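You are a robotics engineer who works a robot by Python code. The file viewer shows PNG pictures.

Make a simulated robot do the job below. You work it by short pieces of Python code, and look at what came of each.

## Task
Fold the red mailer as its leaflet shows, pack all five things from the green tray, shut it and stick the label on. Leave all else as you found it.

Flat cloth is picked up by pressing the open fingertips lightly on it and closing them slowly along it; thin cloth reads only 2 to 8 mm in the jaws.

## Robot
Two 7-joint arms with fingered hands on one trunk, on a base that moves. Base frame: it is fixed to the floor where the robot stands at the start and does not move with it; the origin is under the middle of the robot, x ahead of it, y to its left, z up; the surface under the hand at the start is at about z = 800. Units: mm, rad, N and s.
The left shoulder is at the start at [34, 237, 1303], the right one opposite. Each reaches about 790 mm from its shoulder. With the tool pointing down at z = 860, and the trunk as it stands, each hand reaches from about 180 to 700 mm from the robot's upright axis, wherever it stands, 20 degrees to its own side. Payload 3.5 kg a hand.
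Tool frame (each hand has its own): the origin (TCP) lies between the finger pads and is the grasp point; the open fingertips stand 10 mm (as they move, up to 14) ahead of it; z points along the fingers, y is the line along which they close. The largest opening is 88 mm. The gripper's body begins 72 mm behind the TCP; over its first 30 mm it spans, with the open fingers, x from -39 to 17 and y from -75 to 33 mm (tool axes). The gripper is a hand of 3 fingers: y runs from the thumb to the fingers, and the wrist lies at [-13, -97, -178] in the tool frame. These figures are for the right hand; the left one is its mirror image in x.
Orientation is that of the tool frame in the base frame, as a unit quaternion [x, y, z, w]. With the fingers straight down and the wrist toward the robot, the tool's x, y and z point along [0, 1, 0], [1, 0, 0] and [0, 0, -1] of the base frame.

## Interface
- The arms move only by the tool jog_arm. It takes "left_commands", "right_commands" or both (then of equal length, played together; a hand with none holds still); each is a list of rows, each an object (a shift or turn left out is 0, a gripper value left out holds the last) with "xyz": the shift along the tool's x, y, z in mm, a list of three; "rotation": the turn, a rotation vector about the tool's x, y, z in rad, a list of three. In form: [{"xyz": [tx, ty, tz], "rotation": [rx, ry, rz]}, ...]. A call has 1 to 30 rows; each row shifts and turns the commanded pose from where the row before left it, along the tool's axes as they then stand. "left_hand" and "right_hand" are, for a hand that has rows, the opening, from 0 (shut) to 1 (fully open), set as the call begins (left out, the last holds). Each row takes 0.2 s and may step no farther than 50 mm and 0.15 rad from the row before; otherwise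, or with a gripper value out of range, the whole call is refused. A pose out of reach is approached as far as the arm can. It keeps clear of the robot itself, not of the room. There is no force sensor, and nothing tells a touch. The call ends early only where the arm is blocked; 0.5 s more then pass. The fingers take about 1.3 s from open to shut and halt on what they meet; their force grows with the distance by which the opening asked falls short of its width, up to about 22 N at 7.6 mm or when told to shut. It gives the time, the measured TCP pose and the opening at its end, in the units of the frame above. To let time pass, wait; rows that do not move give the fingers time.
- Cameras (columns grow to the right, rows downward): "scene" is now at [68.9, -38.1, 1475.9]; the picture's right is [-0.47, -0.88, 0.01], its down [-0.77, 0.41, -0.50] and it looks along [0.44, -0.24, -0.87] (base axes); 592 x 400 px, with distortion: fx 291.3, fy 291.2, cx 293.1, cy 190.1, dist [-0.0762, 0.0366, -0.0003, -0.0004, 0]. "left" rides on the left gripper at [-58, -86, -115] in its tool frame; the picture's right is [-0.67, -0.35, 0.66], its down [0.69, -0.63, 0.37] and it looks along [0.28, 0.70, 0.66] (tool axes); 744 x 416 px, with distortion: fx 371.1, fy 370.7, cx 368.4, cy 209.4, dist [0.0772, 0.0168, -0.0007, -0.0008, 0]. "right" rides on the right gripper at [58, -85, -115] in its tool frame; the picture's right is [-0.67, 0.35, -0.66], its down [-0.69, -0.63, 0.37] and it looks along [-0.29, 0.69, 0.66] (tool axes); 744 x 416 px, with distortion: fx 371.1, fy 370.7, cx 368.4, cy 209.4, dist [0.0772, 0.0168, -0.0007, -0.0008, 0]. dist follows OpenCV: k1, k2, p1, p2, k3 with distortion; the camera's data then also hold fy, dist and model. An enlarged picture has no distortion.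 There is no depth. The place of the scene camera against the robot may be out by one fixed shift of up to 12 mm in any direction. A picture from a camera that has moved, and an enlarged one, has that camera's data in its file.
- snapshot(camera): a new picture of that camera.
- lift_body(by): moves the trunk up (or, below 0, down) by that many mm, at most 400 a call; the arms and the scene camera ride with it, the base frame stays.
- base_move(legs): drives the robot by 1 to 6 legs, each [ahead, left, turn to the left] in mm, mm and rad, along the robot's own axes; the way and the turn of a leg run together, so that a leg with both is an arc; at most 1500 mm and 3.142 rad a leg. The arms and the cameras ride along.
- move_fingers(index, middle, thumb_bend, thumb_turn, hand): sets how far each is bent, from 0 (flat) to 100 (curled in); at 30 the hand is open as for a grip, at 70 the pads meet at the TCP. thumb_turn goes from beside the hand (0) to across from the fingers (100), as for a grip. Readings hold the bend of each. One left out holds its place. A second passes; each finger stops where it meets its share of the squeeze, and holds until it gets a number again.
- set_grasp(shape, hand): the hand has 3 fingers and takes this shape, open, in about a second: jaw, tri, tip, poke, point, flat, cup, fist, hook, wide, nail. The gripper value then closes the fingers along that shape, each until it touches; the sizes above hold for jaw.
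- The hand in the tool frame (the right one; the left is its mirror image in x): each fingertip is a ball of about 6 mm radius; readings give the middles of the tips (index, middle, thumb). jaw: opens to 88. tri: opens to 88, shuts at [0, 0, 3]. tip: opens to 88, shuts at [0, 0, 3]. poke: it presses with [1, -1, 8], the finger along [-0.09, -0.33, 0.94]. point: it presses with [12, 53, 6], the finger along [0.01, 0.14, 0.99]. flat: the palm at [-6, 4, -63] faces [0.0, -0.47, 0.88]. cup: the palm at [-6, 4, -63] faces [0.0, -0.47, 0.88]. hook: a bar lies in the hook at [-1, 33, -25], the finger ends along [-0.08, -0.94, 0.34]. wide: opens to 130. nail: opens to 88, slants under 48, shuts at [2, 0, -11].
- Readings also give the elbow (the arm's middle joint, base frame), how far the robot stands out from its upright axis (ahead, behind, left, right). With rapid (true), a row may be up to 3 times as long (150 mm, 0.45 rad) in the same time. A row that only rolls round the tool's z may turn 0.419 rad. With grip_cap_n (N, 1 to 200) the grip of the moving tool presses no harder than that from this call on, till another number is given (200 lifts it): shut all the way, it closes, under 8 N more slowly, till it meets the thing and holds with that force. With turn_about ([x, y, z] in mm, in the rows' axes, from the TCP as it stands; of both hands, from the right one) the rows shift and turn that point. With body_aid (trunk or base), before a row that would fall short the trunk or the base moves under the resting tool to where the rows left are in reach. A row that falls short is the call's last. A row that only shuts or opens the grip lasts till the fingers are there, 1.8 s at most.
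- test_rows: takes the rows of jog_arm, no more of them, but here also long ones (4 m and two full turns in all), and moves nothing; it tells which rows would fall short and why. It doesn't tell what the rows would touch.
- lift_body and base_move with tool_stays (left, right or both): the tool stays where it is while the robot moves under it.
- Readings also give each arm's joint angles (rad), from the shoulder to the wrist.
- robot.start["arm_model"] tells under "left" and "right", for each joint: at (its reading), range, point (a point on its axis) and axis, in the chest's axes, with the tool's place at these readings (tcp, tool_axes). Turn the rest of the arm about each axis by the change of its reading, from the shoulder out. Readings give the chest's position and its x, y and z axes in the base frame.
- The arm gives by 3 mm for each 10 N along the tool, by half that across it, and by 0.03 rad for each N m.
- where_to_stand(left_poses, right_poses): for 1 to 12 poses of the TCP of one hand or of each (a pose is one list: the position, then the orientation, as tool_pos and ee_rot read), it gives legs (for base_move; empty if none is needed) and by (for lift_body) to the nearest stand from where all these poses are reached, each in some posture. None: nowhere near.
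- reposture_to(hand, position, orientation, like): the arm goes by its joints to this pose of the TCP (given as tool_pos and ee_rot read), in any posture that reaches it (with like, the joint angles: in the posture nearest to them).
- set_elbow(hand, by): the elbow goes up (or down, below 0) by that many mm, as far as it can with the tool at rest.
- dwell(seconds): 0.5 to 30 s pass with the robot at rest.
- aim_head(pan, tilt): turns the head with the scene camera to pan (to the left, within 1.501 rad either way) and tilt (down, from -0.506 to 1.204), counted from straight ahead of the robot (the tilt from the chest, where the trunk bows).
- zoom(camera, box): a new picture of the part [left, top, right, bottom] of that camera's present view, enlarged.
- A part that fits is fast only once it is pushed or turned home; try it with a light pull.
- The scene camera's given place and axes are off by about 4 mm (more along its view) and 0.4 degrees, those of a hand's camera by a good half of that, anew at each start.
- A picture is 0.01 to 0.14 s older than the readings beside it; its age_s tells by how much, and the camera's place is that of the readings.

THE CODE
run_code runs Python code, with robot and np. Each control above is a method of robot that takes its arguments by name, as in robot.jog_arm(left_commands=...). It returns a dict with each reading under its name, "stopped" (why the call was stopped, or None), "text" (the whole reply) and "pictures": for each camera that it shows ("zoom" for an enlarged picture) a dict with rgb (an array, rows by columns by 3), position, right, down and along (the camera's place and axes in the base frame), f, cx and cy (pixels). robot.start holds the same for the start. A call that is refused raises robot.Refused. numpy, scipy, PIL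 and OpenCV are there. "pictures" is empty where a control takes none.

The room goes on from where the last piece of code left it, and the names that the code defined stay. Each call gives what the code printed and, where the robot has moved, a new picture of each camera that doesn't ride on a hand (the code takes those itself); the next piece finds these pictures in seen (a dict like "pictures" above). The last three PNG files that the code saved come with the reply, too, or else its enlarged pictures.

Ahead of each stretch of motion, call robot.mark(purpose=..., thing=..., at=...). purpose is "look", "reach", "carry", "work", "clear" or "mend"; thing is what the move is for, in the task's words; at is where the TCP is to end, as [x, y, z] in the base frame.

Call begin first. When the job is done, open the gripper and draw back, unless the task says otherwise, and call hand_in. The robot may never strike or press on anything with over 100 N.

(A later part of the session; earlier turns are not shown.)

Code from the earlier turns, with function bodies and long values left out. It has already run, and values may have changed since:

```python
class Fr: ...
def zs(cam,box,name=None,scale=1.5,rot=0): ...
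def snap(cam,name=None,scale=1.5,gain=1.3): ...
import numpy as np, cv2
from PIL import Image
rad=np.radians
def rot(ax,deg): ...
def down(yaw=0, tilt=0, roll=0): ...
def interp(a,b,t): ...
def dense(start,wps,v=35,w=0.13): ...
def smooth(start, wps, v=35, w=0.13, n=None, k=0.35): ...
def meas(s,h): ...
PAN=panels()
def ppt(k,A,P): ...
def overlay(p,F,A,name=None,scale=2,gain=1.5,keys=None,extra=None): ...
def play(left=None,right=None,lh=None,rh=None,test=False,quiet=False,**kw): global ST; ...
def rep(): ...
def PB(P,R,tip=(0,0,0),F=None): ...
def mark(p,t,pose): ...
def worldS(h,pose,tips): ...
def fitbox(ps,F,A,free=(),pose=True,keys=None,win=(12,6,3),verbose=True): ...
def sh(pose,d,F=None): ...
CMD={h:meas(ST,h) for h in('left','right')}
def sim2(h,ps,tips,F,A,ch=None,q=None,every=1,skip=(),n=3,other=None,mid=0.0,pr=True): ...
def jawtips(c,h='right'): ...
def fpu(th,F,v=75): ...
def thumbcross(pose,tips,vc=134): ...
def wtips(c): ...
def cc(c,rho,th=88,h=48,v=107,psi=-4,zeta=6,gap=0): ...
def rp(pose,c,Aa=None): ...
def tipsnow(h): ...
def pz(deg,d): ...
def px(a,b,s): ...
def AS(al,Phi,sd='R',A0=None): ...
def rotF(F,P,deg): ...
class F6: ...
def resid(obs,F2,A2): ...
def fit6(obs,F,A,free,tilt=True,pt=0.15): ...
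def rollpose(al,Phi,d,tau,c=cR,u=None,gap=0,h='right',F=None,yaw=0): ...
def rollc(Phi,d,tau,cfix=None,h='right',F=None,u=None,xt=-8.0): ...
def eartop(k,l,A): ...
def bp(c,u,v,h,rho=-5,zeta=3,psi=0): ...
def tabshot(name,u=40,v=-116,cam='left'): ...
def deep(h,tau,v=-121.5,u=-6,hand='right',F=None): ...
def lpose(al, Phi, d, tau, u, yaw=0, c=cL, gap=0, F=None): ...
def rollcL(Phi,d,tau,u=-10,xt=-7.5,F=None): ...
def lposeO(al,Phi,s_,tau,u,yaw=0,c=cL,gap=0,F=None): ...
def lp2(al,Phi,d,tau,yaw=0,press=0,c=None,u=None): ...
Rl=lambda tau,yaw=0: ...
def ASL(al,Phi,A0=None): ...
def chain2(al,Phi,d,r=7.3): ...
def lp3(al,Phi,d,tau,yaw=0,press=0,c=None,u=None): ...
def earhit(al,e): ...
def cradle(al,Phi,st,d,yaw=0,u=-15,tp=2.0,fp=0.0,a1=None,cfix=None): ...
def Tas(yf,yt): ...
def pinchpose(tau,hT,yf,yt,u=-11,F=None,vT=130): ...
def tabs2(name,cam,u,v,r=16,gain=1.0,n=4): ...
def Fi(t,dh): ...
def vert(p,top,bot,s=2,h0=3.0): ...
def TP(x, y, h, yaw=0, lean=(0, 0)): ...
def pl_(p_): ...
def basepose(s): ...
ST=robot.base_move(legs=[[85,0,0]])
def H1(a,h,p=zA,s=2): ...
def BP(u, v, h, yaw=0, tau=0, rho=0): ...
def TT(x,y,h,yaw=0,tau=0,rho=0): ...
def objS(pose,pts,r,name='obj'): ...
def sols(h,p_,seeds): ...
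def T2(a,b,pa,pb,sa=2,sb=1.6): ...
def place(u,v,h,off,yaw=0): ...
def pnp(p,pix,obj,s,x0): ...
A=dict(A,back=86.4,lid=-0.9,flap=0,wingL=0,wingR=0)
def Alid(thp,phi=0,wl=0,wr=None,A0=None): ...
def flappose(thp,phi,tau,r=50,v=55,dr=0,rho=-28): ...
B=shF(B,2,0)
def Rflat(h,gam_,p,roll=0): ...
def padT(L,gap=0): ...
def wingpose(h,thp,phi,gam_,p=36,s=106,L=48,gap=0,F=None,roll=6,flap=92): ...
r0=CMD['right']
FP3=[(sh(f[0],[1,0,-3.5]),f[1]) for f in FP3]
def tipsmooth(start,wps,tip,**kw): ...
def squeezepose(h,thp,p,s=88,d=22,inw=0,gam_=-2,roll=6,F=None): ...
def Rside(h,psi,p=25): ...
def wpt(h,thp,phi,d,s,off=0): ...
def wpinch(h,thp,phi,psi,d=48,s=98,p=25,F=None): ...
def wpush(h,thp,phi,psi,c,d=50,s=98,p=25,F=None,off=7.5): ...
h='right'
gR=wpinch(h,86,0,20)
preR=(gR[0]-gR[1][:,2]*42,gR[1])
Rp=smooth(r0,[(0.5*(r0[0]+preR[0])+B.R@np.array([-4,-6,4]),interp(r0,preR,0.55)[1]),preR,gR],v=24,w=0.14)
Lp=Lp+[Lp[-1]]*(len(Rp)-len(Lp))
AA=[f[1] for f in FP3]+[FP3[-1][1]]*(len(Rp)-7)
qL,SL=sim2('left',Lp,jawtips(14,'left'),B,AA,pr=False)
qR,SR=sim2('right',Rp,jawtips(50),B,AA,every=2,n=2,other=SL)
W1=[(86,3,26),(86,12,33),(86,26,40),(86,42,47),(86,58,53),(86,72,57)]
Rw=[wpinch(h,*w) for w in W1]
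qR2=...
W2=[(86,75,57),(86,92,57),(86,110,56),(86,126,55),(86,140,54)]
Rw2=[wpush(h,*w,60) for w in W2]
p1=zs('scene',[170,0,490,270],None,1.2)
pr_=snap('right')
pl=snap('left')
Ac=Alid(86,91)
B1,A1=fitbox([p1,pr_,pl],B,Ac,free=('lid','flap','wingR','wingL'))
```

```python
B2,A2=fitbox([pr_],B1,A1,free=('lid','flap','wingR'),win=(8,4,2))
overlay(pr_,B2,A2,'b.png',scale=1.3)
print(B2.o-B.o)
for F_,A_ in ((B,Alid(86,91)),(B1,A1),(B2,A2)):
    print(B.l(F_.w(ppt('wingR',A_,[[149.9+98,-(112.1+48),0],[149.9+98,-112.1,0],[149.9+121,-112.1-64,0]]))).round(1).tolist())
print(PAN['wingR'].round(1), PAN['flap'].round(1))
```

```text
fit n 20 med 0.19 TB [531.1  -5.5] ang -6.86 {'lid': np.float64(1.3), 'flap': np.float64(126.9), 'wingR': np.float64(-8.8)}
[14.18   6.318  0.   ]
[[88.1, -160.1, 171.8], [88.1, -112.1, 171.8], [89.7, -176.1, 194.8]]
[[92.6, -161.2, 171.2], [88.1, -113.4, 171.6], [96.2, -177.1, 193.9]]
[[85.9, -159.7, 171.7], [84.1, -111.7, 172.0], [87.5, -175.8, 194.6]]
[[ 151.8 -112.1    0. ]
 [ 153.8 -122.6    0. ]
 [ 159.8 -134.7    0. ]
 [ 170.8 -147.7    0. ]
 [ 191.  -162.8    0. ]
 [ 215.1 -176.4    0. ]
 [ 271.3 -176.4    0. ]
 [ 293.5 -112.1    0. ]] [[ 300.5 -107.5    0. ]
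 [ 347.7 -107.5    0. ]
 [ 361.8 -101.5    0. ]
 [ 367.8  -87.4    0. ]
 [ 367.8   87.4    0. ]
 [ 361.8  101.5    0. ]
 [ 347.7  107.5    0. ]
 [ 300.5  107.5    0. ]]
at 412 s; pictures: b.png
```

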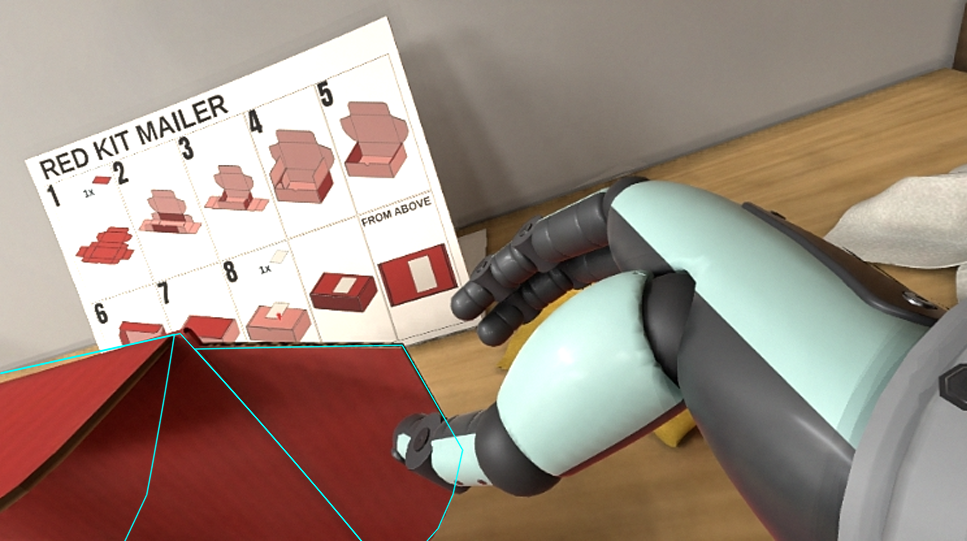

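```python
CMD['right']=meas(ST,'right')
gR=wpinch('right',86,0,20)
mark('reach','right lid wing of the red mailer',gR)
path=dense([CMD['right'],Rp[16],gR]) if False else [Rp[16],gR]
play(right=path,quiet=True)
play(right=[gR],rh=0)
pr_=snap('right','b.png',1.3); p1=zs('scene',[170,0,490,270],'a.png',1.2)
```

```text
left B [ 40.5  56.  228.7] err [-2.1 -0.5  4.5] rot [ 0.2 -0.6  0.3] w 0.0 bend [70.0, 69.0, 68.0, 100.0]
    tips [[43.4, 51.6, 231.4], [50.4, 61.8, 232.7], [38.9, 55.0, 223.0]] tool [[-3.0, 3.4, 3.7], [8.9, 6.7, 4.6], [-0.8, -5.9, 0.6]] 
    q [0.565, 0.693, -1.016, 2.009, -1.025, -0.979, 2.281] elb [265. 398. 195.]
right B [  85.6 -163.3  171.1] err [-1.5 -0.5 -2.1] rot [-0.3 -0.1  0.2] w 0.0 bend [71.0, 71.0, 67.0, 100.0]
    tips [[87.4, -159.2, 174.2], [87.6, -164.5, 162.6], [76.9, -158.2, 170.3]] tool [[4.7, 0.3, 2.7], [-7.9, 2.3, 3.2], [0.1, -9.9, 2.0]] 
    q [0.258, 0.375, 0.0, 1.908, 1.08, -1.021, 1.201] elb [ 192. -346.  130.]
at 415 s; pictures: scene, b.png, a.png
```

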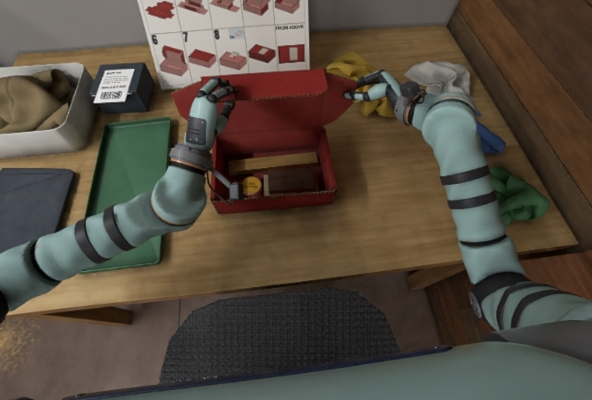

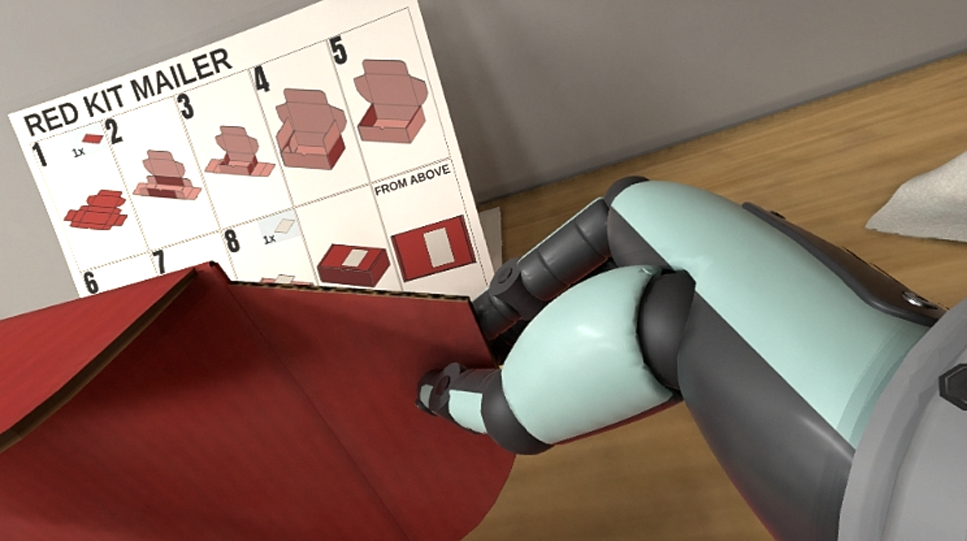

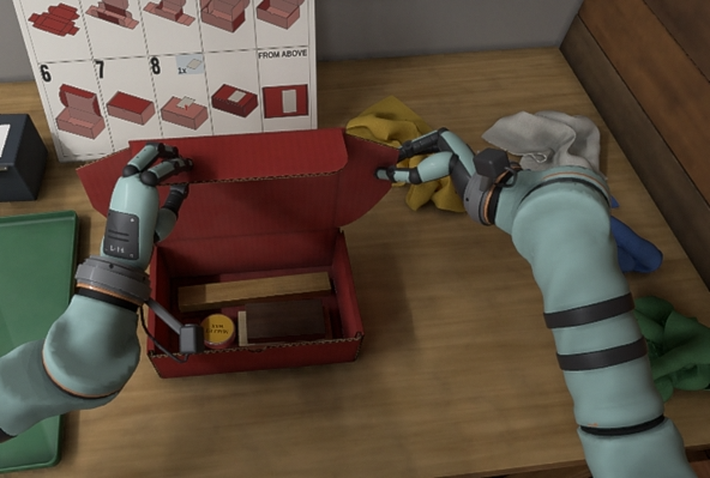

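```python
mark('work','right lid wing of the red mailer (fold)',Rw[-1])
play(right=Rw[:4])
pr_=snap('right',None); p1=zs('scene',[170,0,490,270],None,1.2); pl=snap('left')
B1,A1=fitbox([p1,pr_,pl],B,Alid(86,95,0,45),free=('lid','flap','wingR','wingL'))
overlay(p1,B1,A1,'a.png',scale=1.3); overlay(pr_,B1,A1,'b.png',scale=1.3)
```

```text
left B [ 40.6  57.2 229.6] err [-2.1  0.7  5.4] rot [ 0.3 -0.6  0.4] w 0.0 bend [70.0, 68.0, 69.0, 100.0]
    tips [[44.1, 54.2, 233.8], [50.4, 62.9, 233.6], [39.2, 56.8, 223.5]] tool [[-1.7, 5.1, 3.2], [8.9, 6.7, 4.6], [-0.1, -6.2, 0.6]] 
    q [0.567, 0.693, -1.014, 2.011, -1.021, -0.979, 2.279] elb [268. 395. 191.]
right B [  53.4 -152.4  174.1] err [-0.6 -2.7 -1.3] rot [-0.6  0.   0.2] w 0.0 bend [71.0, 71.0, 67.0, 100.0]
    tips [[57.7, -149.4, 177.3], [53.7, -155.4, 163.3], [48.9, -145.7, 172.0]] tool [[5.1, 0.8, 3.4], [-10.6, 2.3, 3.0], [-1.3, -7.9, 2.1]] 
    q [0.086, 0.037, -0.11, 2.185, 0.22, -1.121, 1.7] elb [ 136. -247.  103.]
fit n 320 med 0.63 TB [514.9 -13.1] ang -2.02 {'lid': np.float64(-2.6), 'flap': np.float64(101.3), 'wingR': np.float64(41.5), 'wingL': np.float64(3.9)}
at 416 s; pictures: scene, a.png, b.png
```

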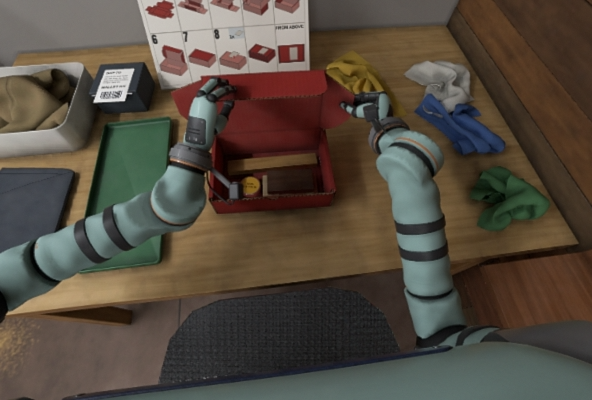

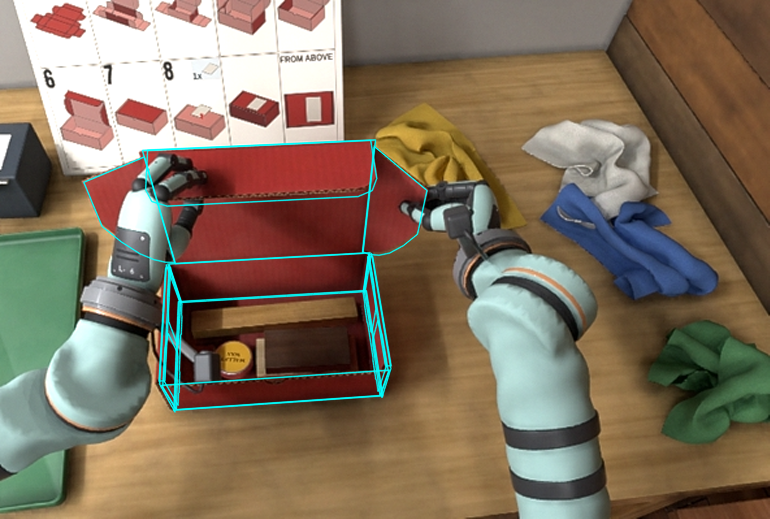

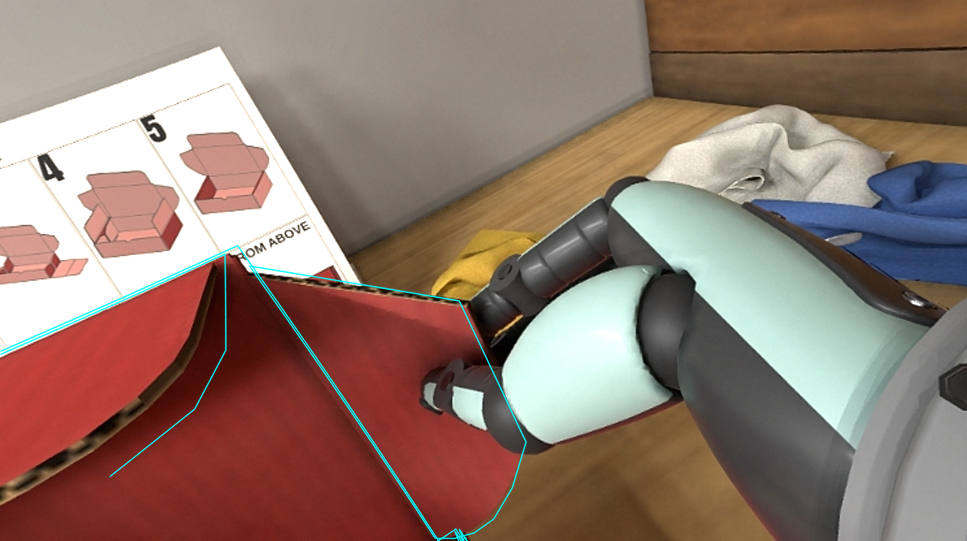

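```python
h0=B.w(ppt('wingR',Alid(86,91),[[149.9+98,-112.1,0]]))[0]; h1=B1.w(ppt('wingR',A1,[[149.9+98,-112.1,0]]))[0]
dH=h1-h0; print(B.l(h0),B.l(h1))
dH[2]=0
Rw_=[(p[0]+dH*0.7,p[1]) for p in Rw[4:]]
Rw2_=[(p[0]+dH*0.7,p[1]) for p in Rw2]
play(right=Rw_)
pr_=snap('right',None); p1=zs('scene',[170,0,490,270],None,1.2); pl=snap('left')
B1,A1=fitbox([p1,pr_,pl],B1,dict(A1,wingR=72,flap=95),free=('lid','flap','wingR','wingL'))
overlay(p1,B1,A1,'a.png',scale=1.3); overlay(pr_,B1,A1,'b.png',scale=1.3)
```

```text
[  88.115 -112.1    171.835] [  84.556 -113.087  171.512]
left B [ 41.1  56.5 228.9] err [-1.6 -0.   4.7] rot [ 0.3 -0.6  0.4] w 0.0 bend [70.0, 68.0, 69.0, 100.0]
    tips [[44.5, 53.5, 233.1], [50.9, 62.2, 232.9], [39.7, 56.1, 222.8]] tool [[-1.7, 5.1, 3.2], [8.9, 6.7, 4.6], [-0.1, -6.2, 0.6]] 
    q [0.567, 0.695, -1.014, 2.011, -1.021, -0.981, 2.279] elb [264. 401. 193.]
right B [  36.7 -133.4  174.1] err [-1.  -4.3 -2.3] rot [-0.4  0.1 -0.4] w 0.0 bend [70.0, 72.0, 67.0, 100.0]
    tips [[41.5, -131.3, 177.3], [34.5, -135.3, 163.2], [33.2, -124.8, 173.3]] tool [[5.1, 0.8, 3.4], [-11.1, 0.3, 2.1], [0.1, -9.1, 1.9]] 
    q [0.024, -0.105, -0.251, 2.211, -0.166, -1.164, 1.906] elb [ 113. -199.  102.]
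fit n 336 med 0.52 TB [514.4 -13.1] ang -2.42 {'lid': np.float64(-3.3), 'flap': np.float64(94.3), 'wingR': np.float64(72.5), 'wingL': np.float64(6.4)}
at 417 s; pictures: scene, a.png, b.png
```

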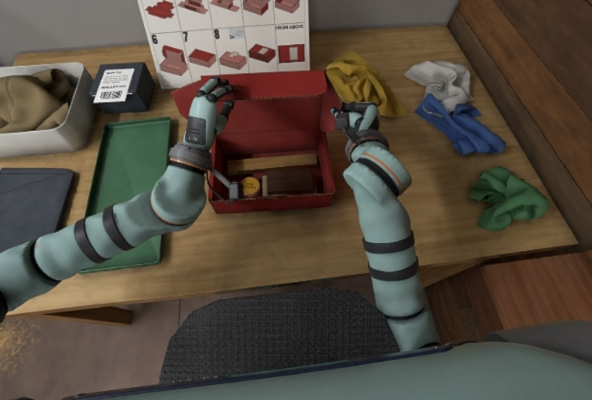

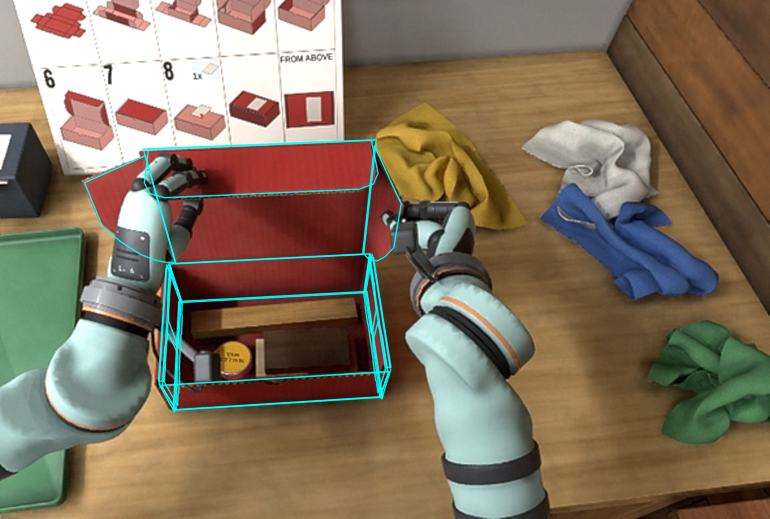

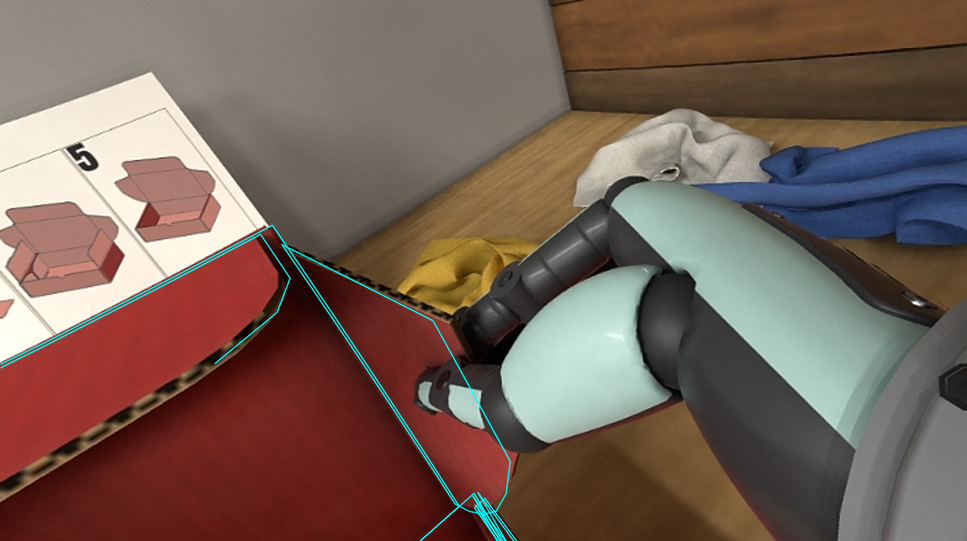

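```python
mark('work','right lid wing of the red mailer (crease)',Rw2_[-1])
mid=interp(CMD['right'],Rw2_[0],2) if False else None
p_a=((CMD['right'][0]+Rw2_[0][0])/2,Rw2_[0][1])
play(right=[p_a]+Rw2_,rh=(60-13)/87)
pr_=snap('right',None); p1=zs('scene',[170,0,490,270],None,1.2); pl=snap('left')
B1,A1=fitbox([p1,pr_,pl],B1,dict(A1,wingR=130,flap=95),free=('lid','flap','wingL'))
overlay(p1,B1,A1,'a.png',scale=1.3); overlay(pr_,B1,A1,'b.png',scale=1.3)
```

```text
left B [ 41.3  56.8 229.1] err [-1.4  0.3  4.9] rot [ 0.3 -0.7  0.3] w 0.0 bend [70.0, 68.0, 69.0, 100.0]
    tips [[44.4, 51.9, 233.6], [50.6, 63.5, 233.5], [39.9, 56.5, 223.0]] tool [[-3.6, 5.2, 3.7], [9.5, 7.0, 3.6], [-0.1, -6.2, 0.6]] 
    q [0.567, 0.695, -1.012, 2.011, -1.019, -0.981, 2.278] elb [268. 395. 193.]
right B [ 25.8 -55.8 174.5] err [-1.   1.5 -1.9] rot [-0.5 -0.2 -0.4] w 49.2 bend [44.0, 48.0, 49.0, 100.0]
    tips [[49.9, -82.2, 177.9], [42.6, -81.9, 164.2], [9.6, -29.1, 173.6]] tool [[4.5, 35.5, 2.5], [-10.3, 30.8, 3.1], [0.5, -31.2, 2.4]] 
    q [0.147, 0.058, -0.553, 2.154, -0.264, -1.375, 2.318] elb [ 146. -241.  100.]
fit n 313 med 0.83 TB [513.2  -9.9] ang -3.19 {'lid': np.float64(-3.9), 'flap': np.float64(93.7), 'wingL': np.float64(3.8)}
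at 419 s; pictures: scene, a.png, b.png
```

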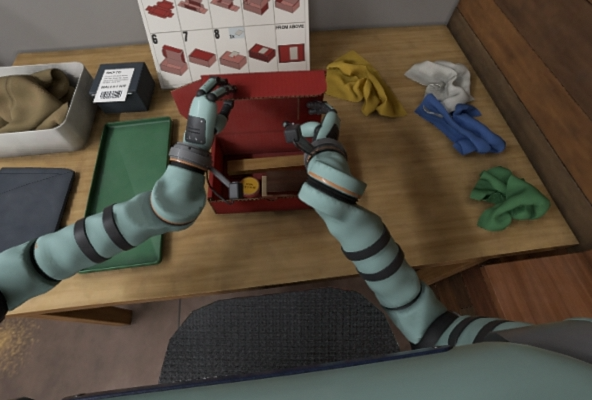

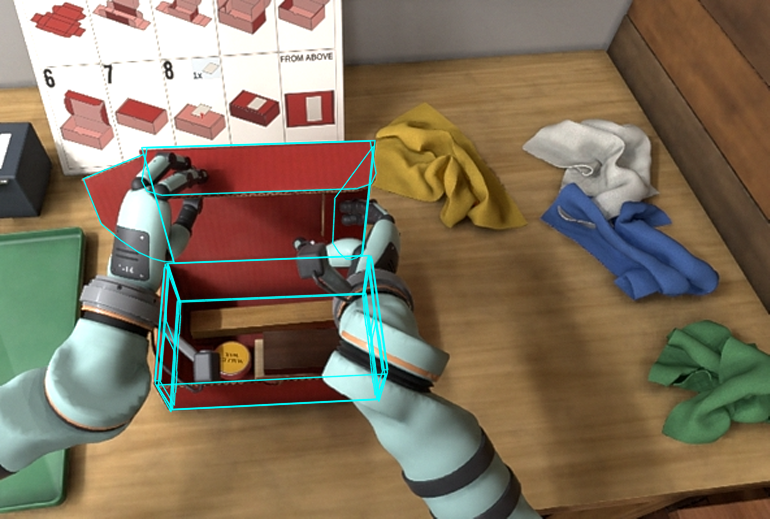

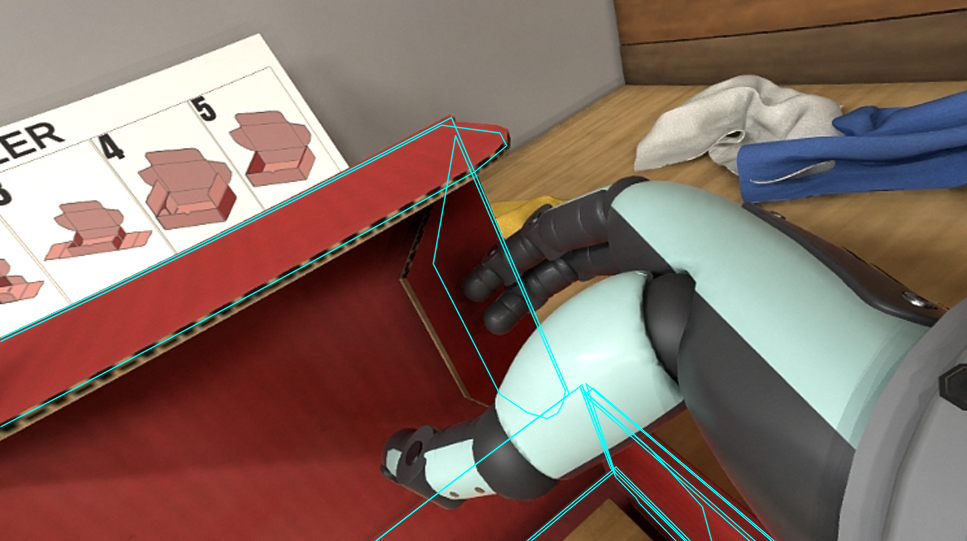

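```python
Bold=B
print('flap pts in Bold',[Bold.l(B1.w(ppt('flap',A1,[[300.5+r,v,0]]))[0]).round(1).tolist() for r,v in ((47.5,55),(47.5,-55),(67,-55),(0,-55))])
def flappose2(F,Aa,tau,r=47.5,v=-55,rho=28,dr=0,dn=0):
    P=ppt('flap',Aa,[[300.5+r+dr,v,dn]])[0]
    return PB(P,down(0)@rot([1,0,0],-tau)@rot([0,1,0],rho),[0,0,3.2],F)
Aw=dict(A1,wingR=80,wingL=0)
SL=worldS('left',meas(ST,'left'),jawtips(13,'left'))
qL,oL=sim2('left',[meas(ST,'left')],jawtips(13,'left'),B1,Aw)
for tau,rho,v in ((75,28,-55),(85,28,-55),(95,28,-55),(85,15,-45),(85,35,-45),(100,35,-45)):
    g=flappose2(B1,Aw,tau,v=v,rho=rho)
    print(tau,rho,v,end=': '); sim2('right',[g],jawtips(40),B1,Aw,other=oL[0])
```

```text
flap pts in Bold [[50.6, 57.1, 226.5], [45.1, -52.7, 226.5], [25.6, -51.8, 227.8], [92.4, -55.2, 223.4]]
0 [ 0.57  0.69 -1.02  2.   -1.02 -0.98  2.28] e0/0 elb [266. 397. 192.] wr [387. 137. 182.] [('flap:thumbT', -3), ('flap:thumb2', -2), ('flap:middleT', -2)] 
75 28 -55: 0 [ 0.45  0.68 -0.9   2.   -1.17 -0.91  2.3 ] e0/0 elb [ 235. -399.  179.] wr [ 385. -154.  173.] [('flap:middleT', 10), ('flap:indexT', 10), ('flap:thumb2', 11)] ('cam', 'cam', 65)
85 28 -55: 0 [ 0.46  0.65 -0.93  1.88 -1.47 -0.99  2.54] e0/0 elb [ 237. -392.  175.] wr [ 397. -155.  143.] [('flap:indexT', 11), ('flap:middleT', 12), ('flap:thumbT', 12)] ('cam', 'cam', 72)
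95 28 -55: 0 [ 0.48  0.62 -0.95  1.74 -1.68 -1.13  2.75] e0/0 elb [ 244. -381.  172.] wr [ 414. -156.  117.] [('outR:wrist', -1), ('topR:wrist', 0), ('front:wrist', 0)] ('indexT', 'indexT', 85)
85 15 -45: 0 [ 0.47  0.53 -0.98  1.87 -1.28 -1.2   2.27] e0/0 elb [ 243. -358.  159.] wr [ 382. -107.  145.] [('flap:indexT', 11), ('flap:middleT', 12), ('flap:thumbT', 12)] ('cam', 'cam', 35)
85 35 -45: 0 [ 0.48  0.67 -0.93  1.84 -1.59 -0.92  2.71] e0/0 elb [ 244. -395.  181.] wr [ 409. -163.  142.] [('flap:indexT', 11), ('flap:middleT', 12), ('flap:thumbT', 12)] ('indexT', 'indexT', 75)
100 35 -45: 0 [ 0.53  0.62 -0.96  1.63 -1.85 -1.17  2.97] e0/0 elb [ 257. -379.  178.] wr [ 436. -165.  107.] [('topR:wrist', -5), ('outR:wrist', -5), ('front:wrist', -1)] ('indexT', 'indexT', 75)
at 419 s; pictures: none, as the robot has not moved
```

```python
gF=flappose2(B1,Aw,75,r=45,v=-55,rho=28)
cur=CMD['right']
w1=interp(cur,gF,0.2); w1=(sh(cur,[-42,-6,4])[0],w1[1])
w2=interp(cur,gF,0.7); w2=(Bold.w([-22,-68,208]),w2[1])
pre=(gF[0]-gF[1][:,2]*5+B1.R@np.array([-36,-6,0]),gF[1])
RF=smooth(cur,[w1,w2,pre,gF],v=32,w=0.14)
print(len(RF)); 
for p in RF: print(Bold.l(p[0]).round(0),end=' ')
print()
q,o=sim2('right',RF,jawtips(46),B1,dict(Aw,wingR=80),other=oL[0])
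play(right=RF,test=True)
```

```text
13
[ 15. -59. 177.] [ -3. -62. 179.] [-13. -63. 183.] [-17. -65. 188.] [-18. -65. 193.] [-19. -66. 198.] [-20. -67. 203.] [-19. -67. 208.] [-14. -66. 214.] [ -7. -64. 220.] [  4. -61. 226.] [ 32. -56. 227.] [ 45. -54. 227.] 
0 [ 0.13  0.11 -0.59  2.18 -0.31 -1.34  2.31] e0/0 elb [ 141. -254.  102.] wr [340. -92. 233.] [('wingR:middle2', 8), ('wingR:middle1', 11), ('wingR:index1', 13)] ('wrist', 'cam', 85)
1 [ 0.09  0.19 -0.66  2.22 -0.43 -1.3   2.32] e0/0 elb [ 129. -277.  103.] wr [318. -96. 222.] [('wingR:middle2', 20), ('wingR:index2', 22), ('flap:index2', 27)] ('cam', 'cam', 80)
2 [ 0.08  0.26 -0.71  2.24 -0.54 -1.25  2.32] e0/0 elb [ 126. -297.  106.] wr [ 306. -100.  213.] [('wingR:middle2', 27), ('flap:index2', 29), ('wingR:index2', 32)] ('cam', 'cam', 76)
3 [ 0.09  0.32 -0.75  2.24 -0.63 -1.22  2.32] e0/0 elb [ 130. -315.  111.] wr [ 301. -105.  204.] [('flap:index2', 27), ('flap:indexT', 30), ('wingR:middle2', 30)] ('cam', 'cam', 72)
4 [ 0.11  0.39 -0.78  2.23 -0.72 -1.18  2.31] e0/0 elb [ 136. -333.  116.] wr [ 300. -110.  197.] [('flap:index2', 25), ('flap:indexT', 26), ('flap:middle2', 31)] ('cam', 'cam', 70)
5 [ 0.14  0.45 -0.81  2.23 -0.8  -1.15  2.31] e0/0 elb [ 143. -349.  123.] wr [ 300. -117.  190.] [('flap:indexT', 24), ('flap:index2', 25), ('flap:middle2', 27)] ('cam', 'cam', 70)
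6 [ 0.16  0.51 -0.84  2.22 -0.88 -1.11  2.31] e0/0 elb [ 152. -365.  131.] wr [ 301. -125.  184.] [('flap:middleT', 22), ('flap:indexT', 23), ('flap:middle2', 24)] ('cam', 'cam', 71)
7 [ 0.2   0.57 -0.86  2.21 -0.96 -1.08  2.3 ] e0/0 elb [ 162. -379.  140.] wr [ 306. -134.  179.] [('flap:middleT', 18), ('flap:indexT', 21), ('flap:middle2', 21)] ('cam', 'cam', 72)
8 [ 0.24  0.62 -0.88  2.19 -1.03 -1.05  2.29] e0/0 elb [ 175. -392.  150.] wr [ 314. -142.  175.] [('flap:middleT', 13), ('flap:middle2', 19), ('flap:indexT', 19)] ('cam', 'cam', 73)
9 [ 0.3   0.67 -0.9   2.16 -1.09 -1.02  2.28] e0/0 elb [ 191. -402.  162.] wr [ 327. -149.  174.] [('flap:middleT', 8), ('flap:indexT', 15), ('flap:middle2', 16)] ('cam', 'cam', 73)
10 [ 0.36  0.71 -0.92  2.12 -1.14 -0.98  2.28] e0/0 elb [ 208. -410.  174.] wr [ 344. -157.  173.] [('flap:middleT', 9), ('flap:indexT', 13), ('flap:middle2', 16)] ('cam', 'cam', 74)
11 [ 0.43  0.7  -0.92  2.03 -1.16 -0.94  2.3 ] e0/0 elb [ 230. -405.  180.] wr [ 374. -156.  173.] [('flap:middleT', 12), ('flap:indexT', 13), ('flap:thumb2', 15)] ('cam', 'cam', 67)
12 [ 0.46  0.69 -0.91  1.99 -1.16 -0.92  2.31] e0/0 elb [ 238. -400.  181.] wr [ 387. -154.  173.] [('flap:middleT', 13), ('flap:thumb2', 13), ('flap:indexT', 13)] ('cam', 'cam', 65)
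every row is in reach
right fingertips at the last pose, as now bent (base frame): [[543.0, -190.0, 1052.0], [544.0, -204.0, 1051.0], [527.0, -192.0, 994.0]]
at 419 s; pictures: scene
```

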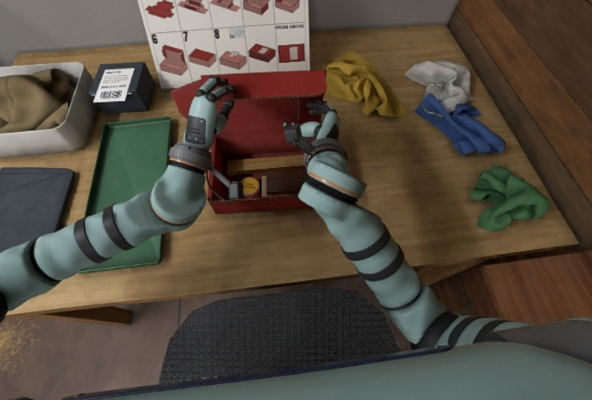

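```python
mark('reach','tuck flap of the red mailer (right hand takes it over)',gF)
play(right=RF[:11],rh=(54-13)/87)
pr_=snap('right',None); p1=zs('scene',[170,0,490,270],None,1.2); pl=snap('left')
B1,A1=fitbox([p1,pr_,pl],B1,dict(A1,wingR=80,flap=95),free=('lid','flap','wingL','wingR'))
overlay(p1,B1,A1,'a.png',scale=1.3); overlay(pr_,B1,A1,'b.png',scale=1.3); overlay(pl,B1,A1,'c.png',scale=1.3)
```

```text
left B [ 41.   56.6 229. ] err [-1.6  0.   4.8] rot [ 0.2 -0.6  0.3] w 0.0 bend [68.0, 68.0, 69.0, 100.0]
    tips [[44.1, 51.6, 233.5], [50.4, 63.3, 233.4], [39.6, 56.2, 222.9]] tool [[-3.6, 5.2, 3.7], [9.5, 7.0, 3.6], [-0.1, -6.2, 0.6]] 
    q [0.565, 0.693, -1.014, 2.009, -1.025, -0.981, 2.281] elb [267. 400. 193.]
right B [  5.5 -59.8 224.4] err [ 1.4  1.1 -1.6] rot [-0.7 -0.2  0.2] w 40.9 bend [51.0, 52.0, 52.0, 100.0]
    tips [[13.6, -55.1, 250.3], [20.0, -67.9, 246.9], [-0.7, -57.8, 197.8]] tool [[5.0, 26.9, 2.8], [-9.6, 25.9, 3.8], [0.2, -27.3, 1.8]] 
    q [0.379, 0.728, -0.949, 2.128, -1.131, -1.004, 2.276] elb [ 216. -415.  177.]
fit n 278 med 0.79 TB [513.1 -10.4] ang -2.86 {'lid': np.float64(-3.6), 'flap': np.float64(99.5), 'wingL': np.float64(2.6), 'wingR': np.float64(73.0)}
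at 421 s; pictures: scene, a.png, b.png, c.png
```

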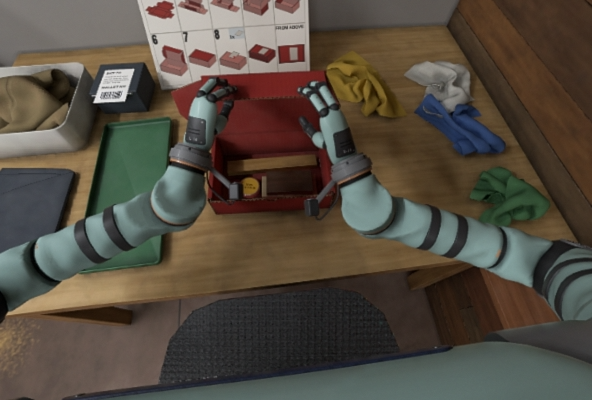

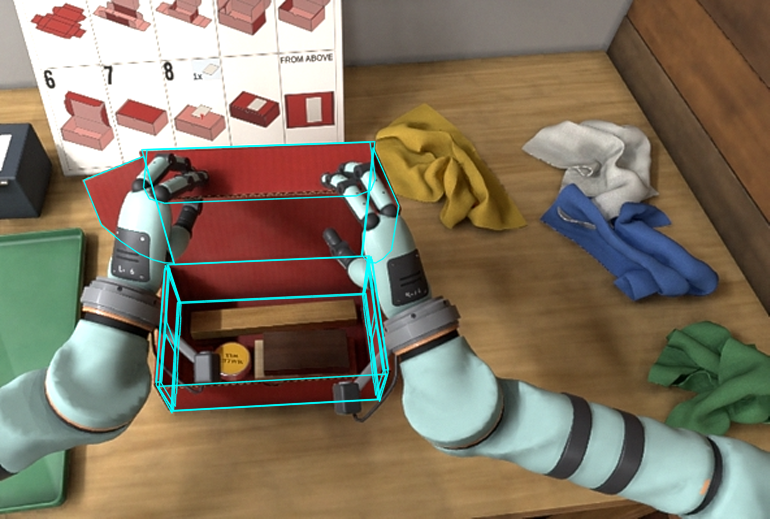

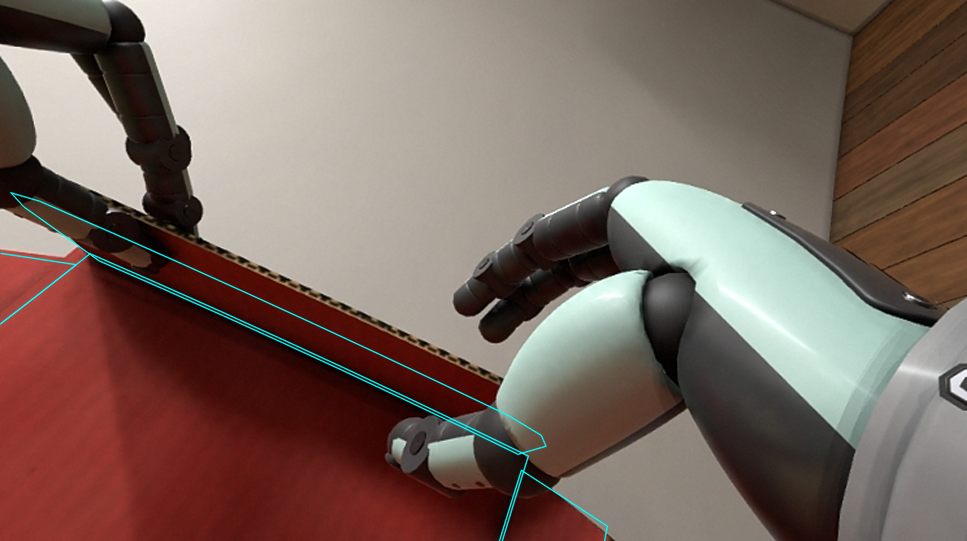

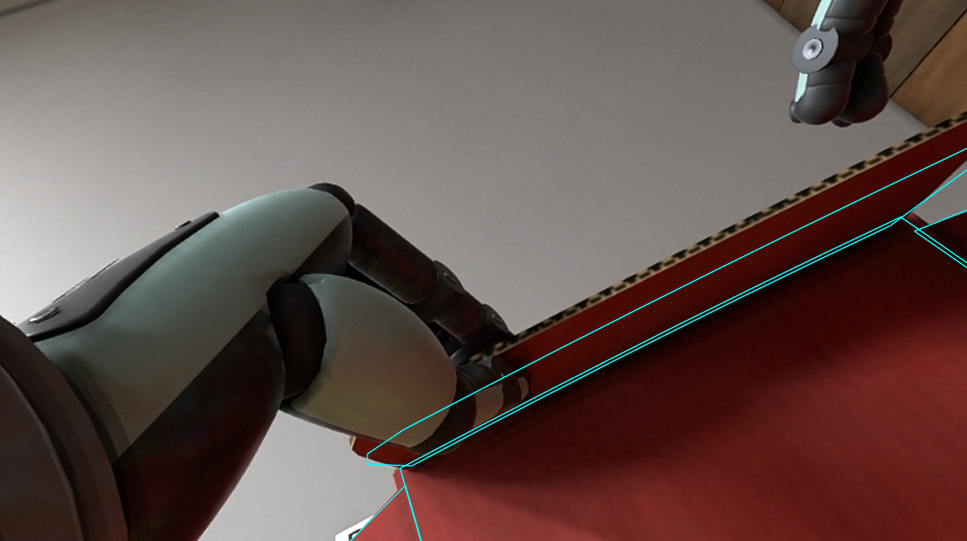

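```python
gF2=sh(gF,[0,0,2.5])
play(right=[sh(RF[11],[0,0,2.5]),gF2],rh=(30-13)/87,quiet=True)
play(right=[gF2],rh=0)
pr_=snap('right',None); p1=zs('scene',[170,0,490,270],None,1.2); pl=snap('left')
pz=zs('scene',[280,50,380,150],'c.png',1.0)
B1,A1=fitbox([p1,pr_,pl],B1,dict(A1,flap=91),free=('lid','wingL','wingR'))
overlay(p1,B1,A1,'a.png',scale=1.3); overlay(pr_,B1,A1,'b.png',scale=1.3); overlay(pz,B1,A1,'c.png',scale=1.0)
```

```text
left B [ 40.7  57.1 228.3] err [-2.   0.6  4.1] rot [ 0.1 -0.6  0.4] w 0.0 bend [68.0, 68.0, 68.0, 100.0]
    tips [[41.9, 49.6, 232.6], [49.6, 63.0, 231.7], [39.7, 56.4, 224.0]] tool [[-6.7, 4.5, 3.3], [8.7, 5.9, 3.9], [-0.5, -4.4, 0.6]] 
    q [0.564, 0.693, -1.014, 2.011, -1.023, -0.981, 2.281] elb [267. 400. 193.]
right B [ 43.9 -54.  228.2] err [-0.8  0.2 -1.4] rot [-0.2  0.   0.2] w 5.9 bend [67.0, 68.0, 63.0, 100.0]
    tips [[46.8, -48.3, 234.2], [53.4, -60.4, 234.7], [42.7, -52.8, 213.5]] tool [[4.7, 6.5, 3.6], [-8.9, 8.8, 4.1], [-0.1, -14.5, 2.9]] 
    q [0.482, 0.702, -0.935, 2.007, -1.127, -0.949, 2.302] elb [ 245. -404.  185.]
fit n 333 med 0.86 TB [513.3 -10.3] ang -2.82 {'lid': np.float64(-2.5), 'wingL': np.float64(-0.3), 'wingR': np.float64(66.6)}
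at 423 s; pictures: scene, a.png, b.png, c.png
```

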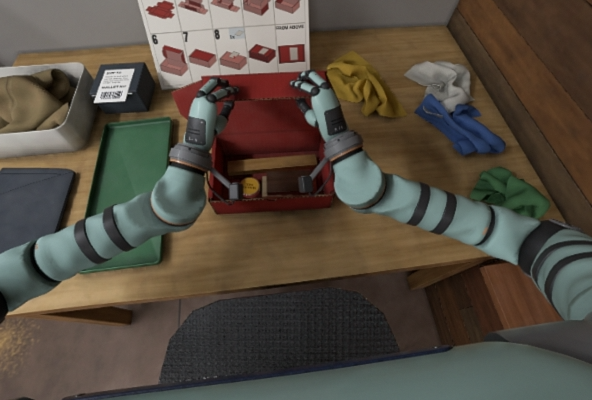

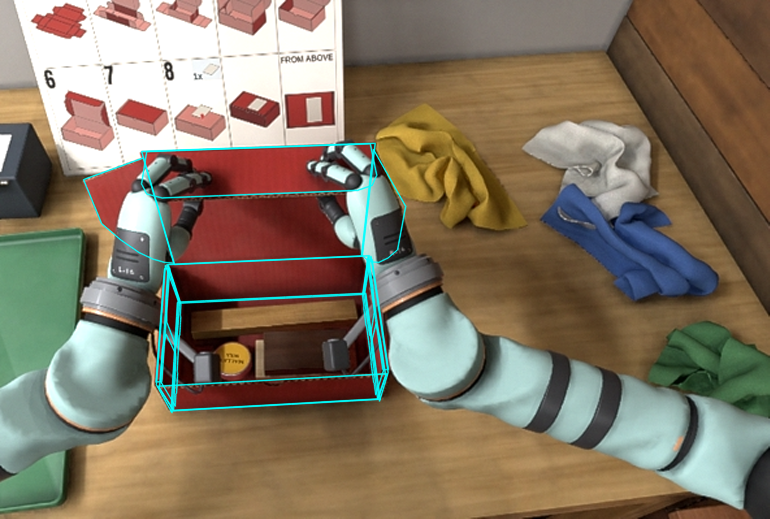

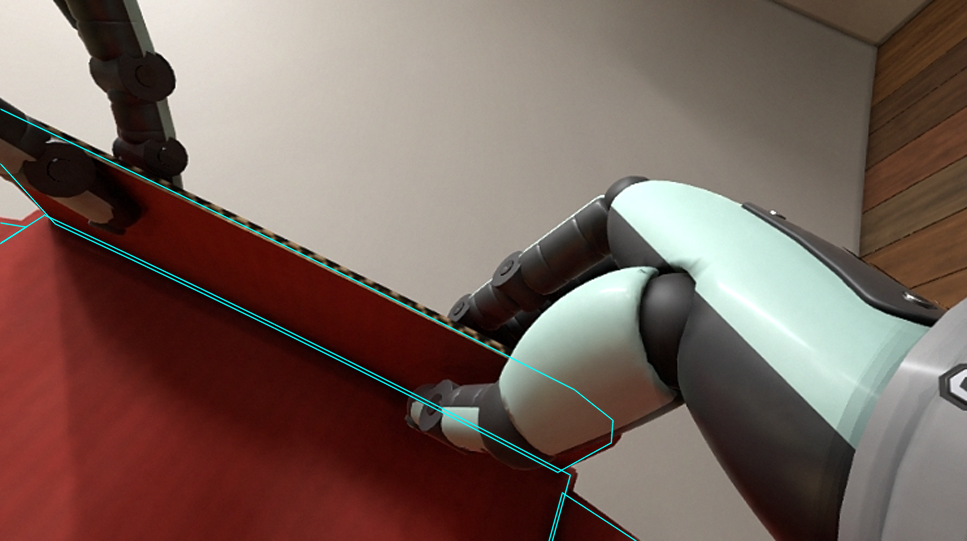

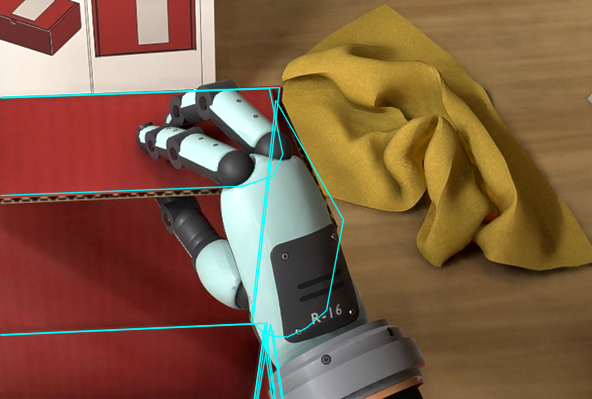

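```python
print(Bold.l(tipsnow('right')))
pz=zs('scene',[280,50,380,150],None,1.0)
for w in (70,74,78): overlay(pz,B1,dict(A1,wingR=w),f'w{w}.png',scale=1.0,keys=['wingR'])
im=np.hstack([np.asarray(Image.open(f'w{w}.png'))[60:360,230:400] for w in (70,74,78)]); Image.fromarray(cv2.resize(im,None,fx=2,fy=2,interpolation=cv2.INTER_CUBIC)).save('a.png')
zs('right',[280,200,480,380],'b.png',1.2)
zs('scene',[350,80,410,130],'c.png',1.2);
```

```text
[[ 47.289 -48.317 233.   ]
 [ 53.195 -60.28  232.   ]
 [ 43.112 -52.385 212.   ]]
at 423 s; pictures: scene, a.png, b.png, c.png
```

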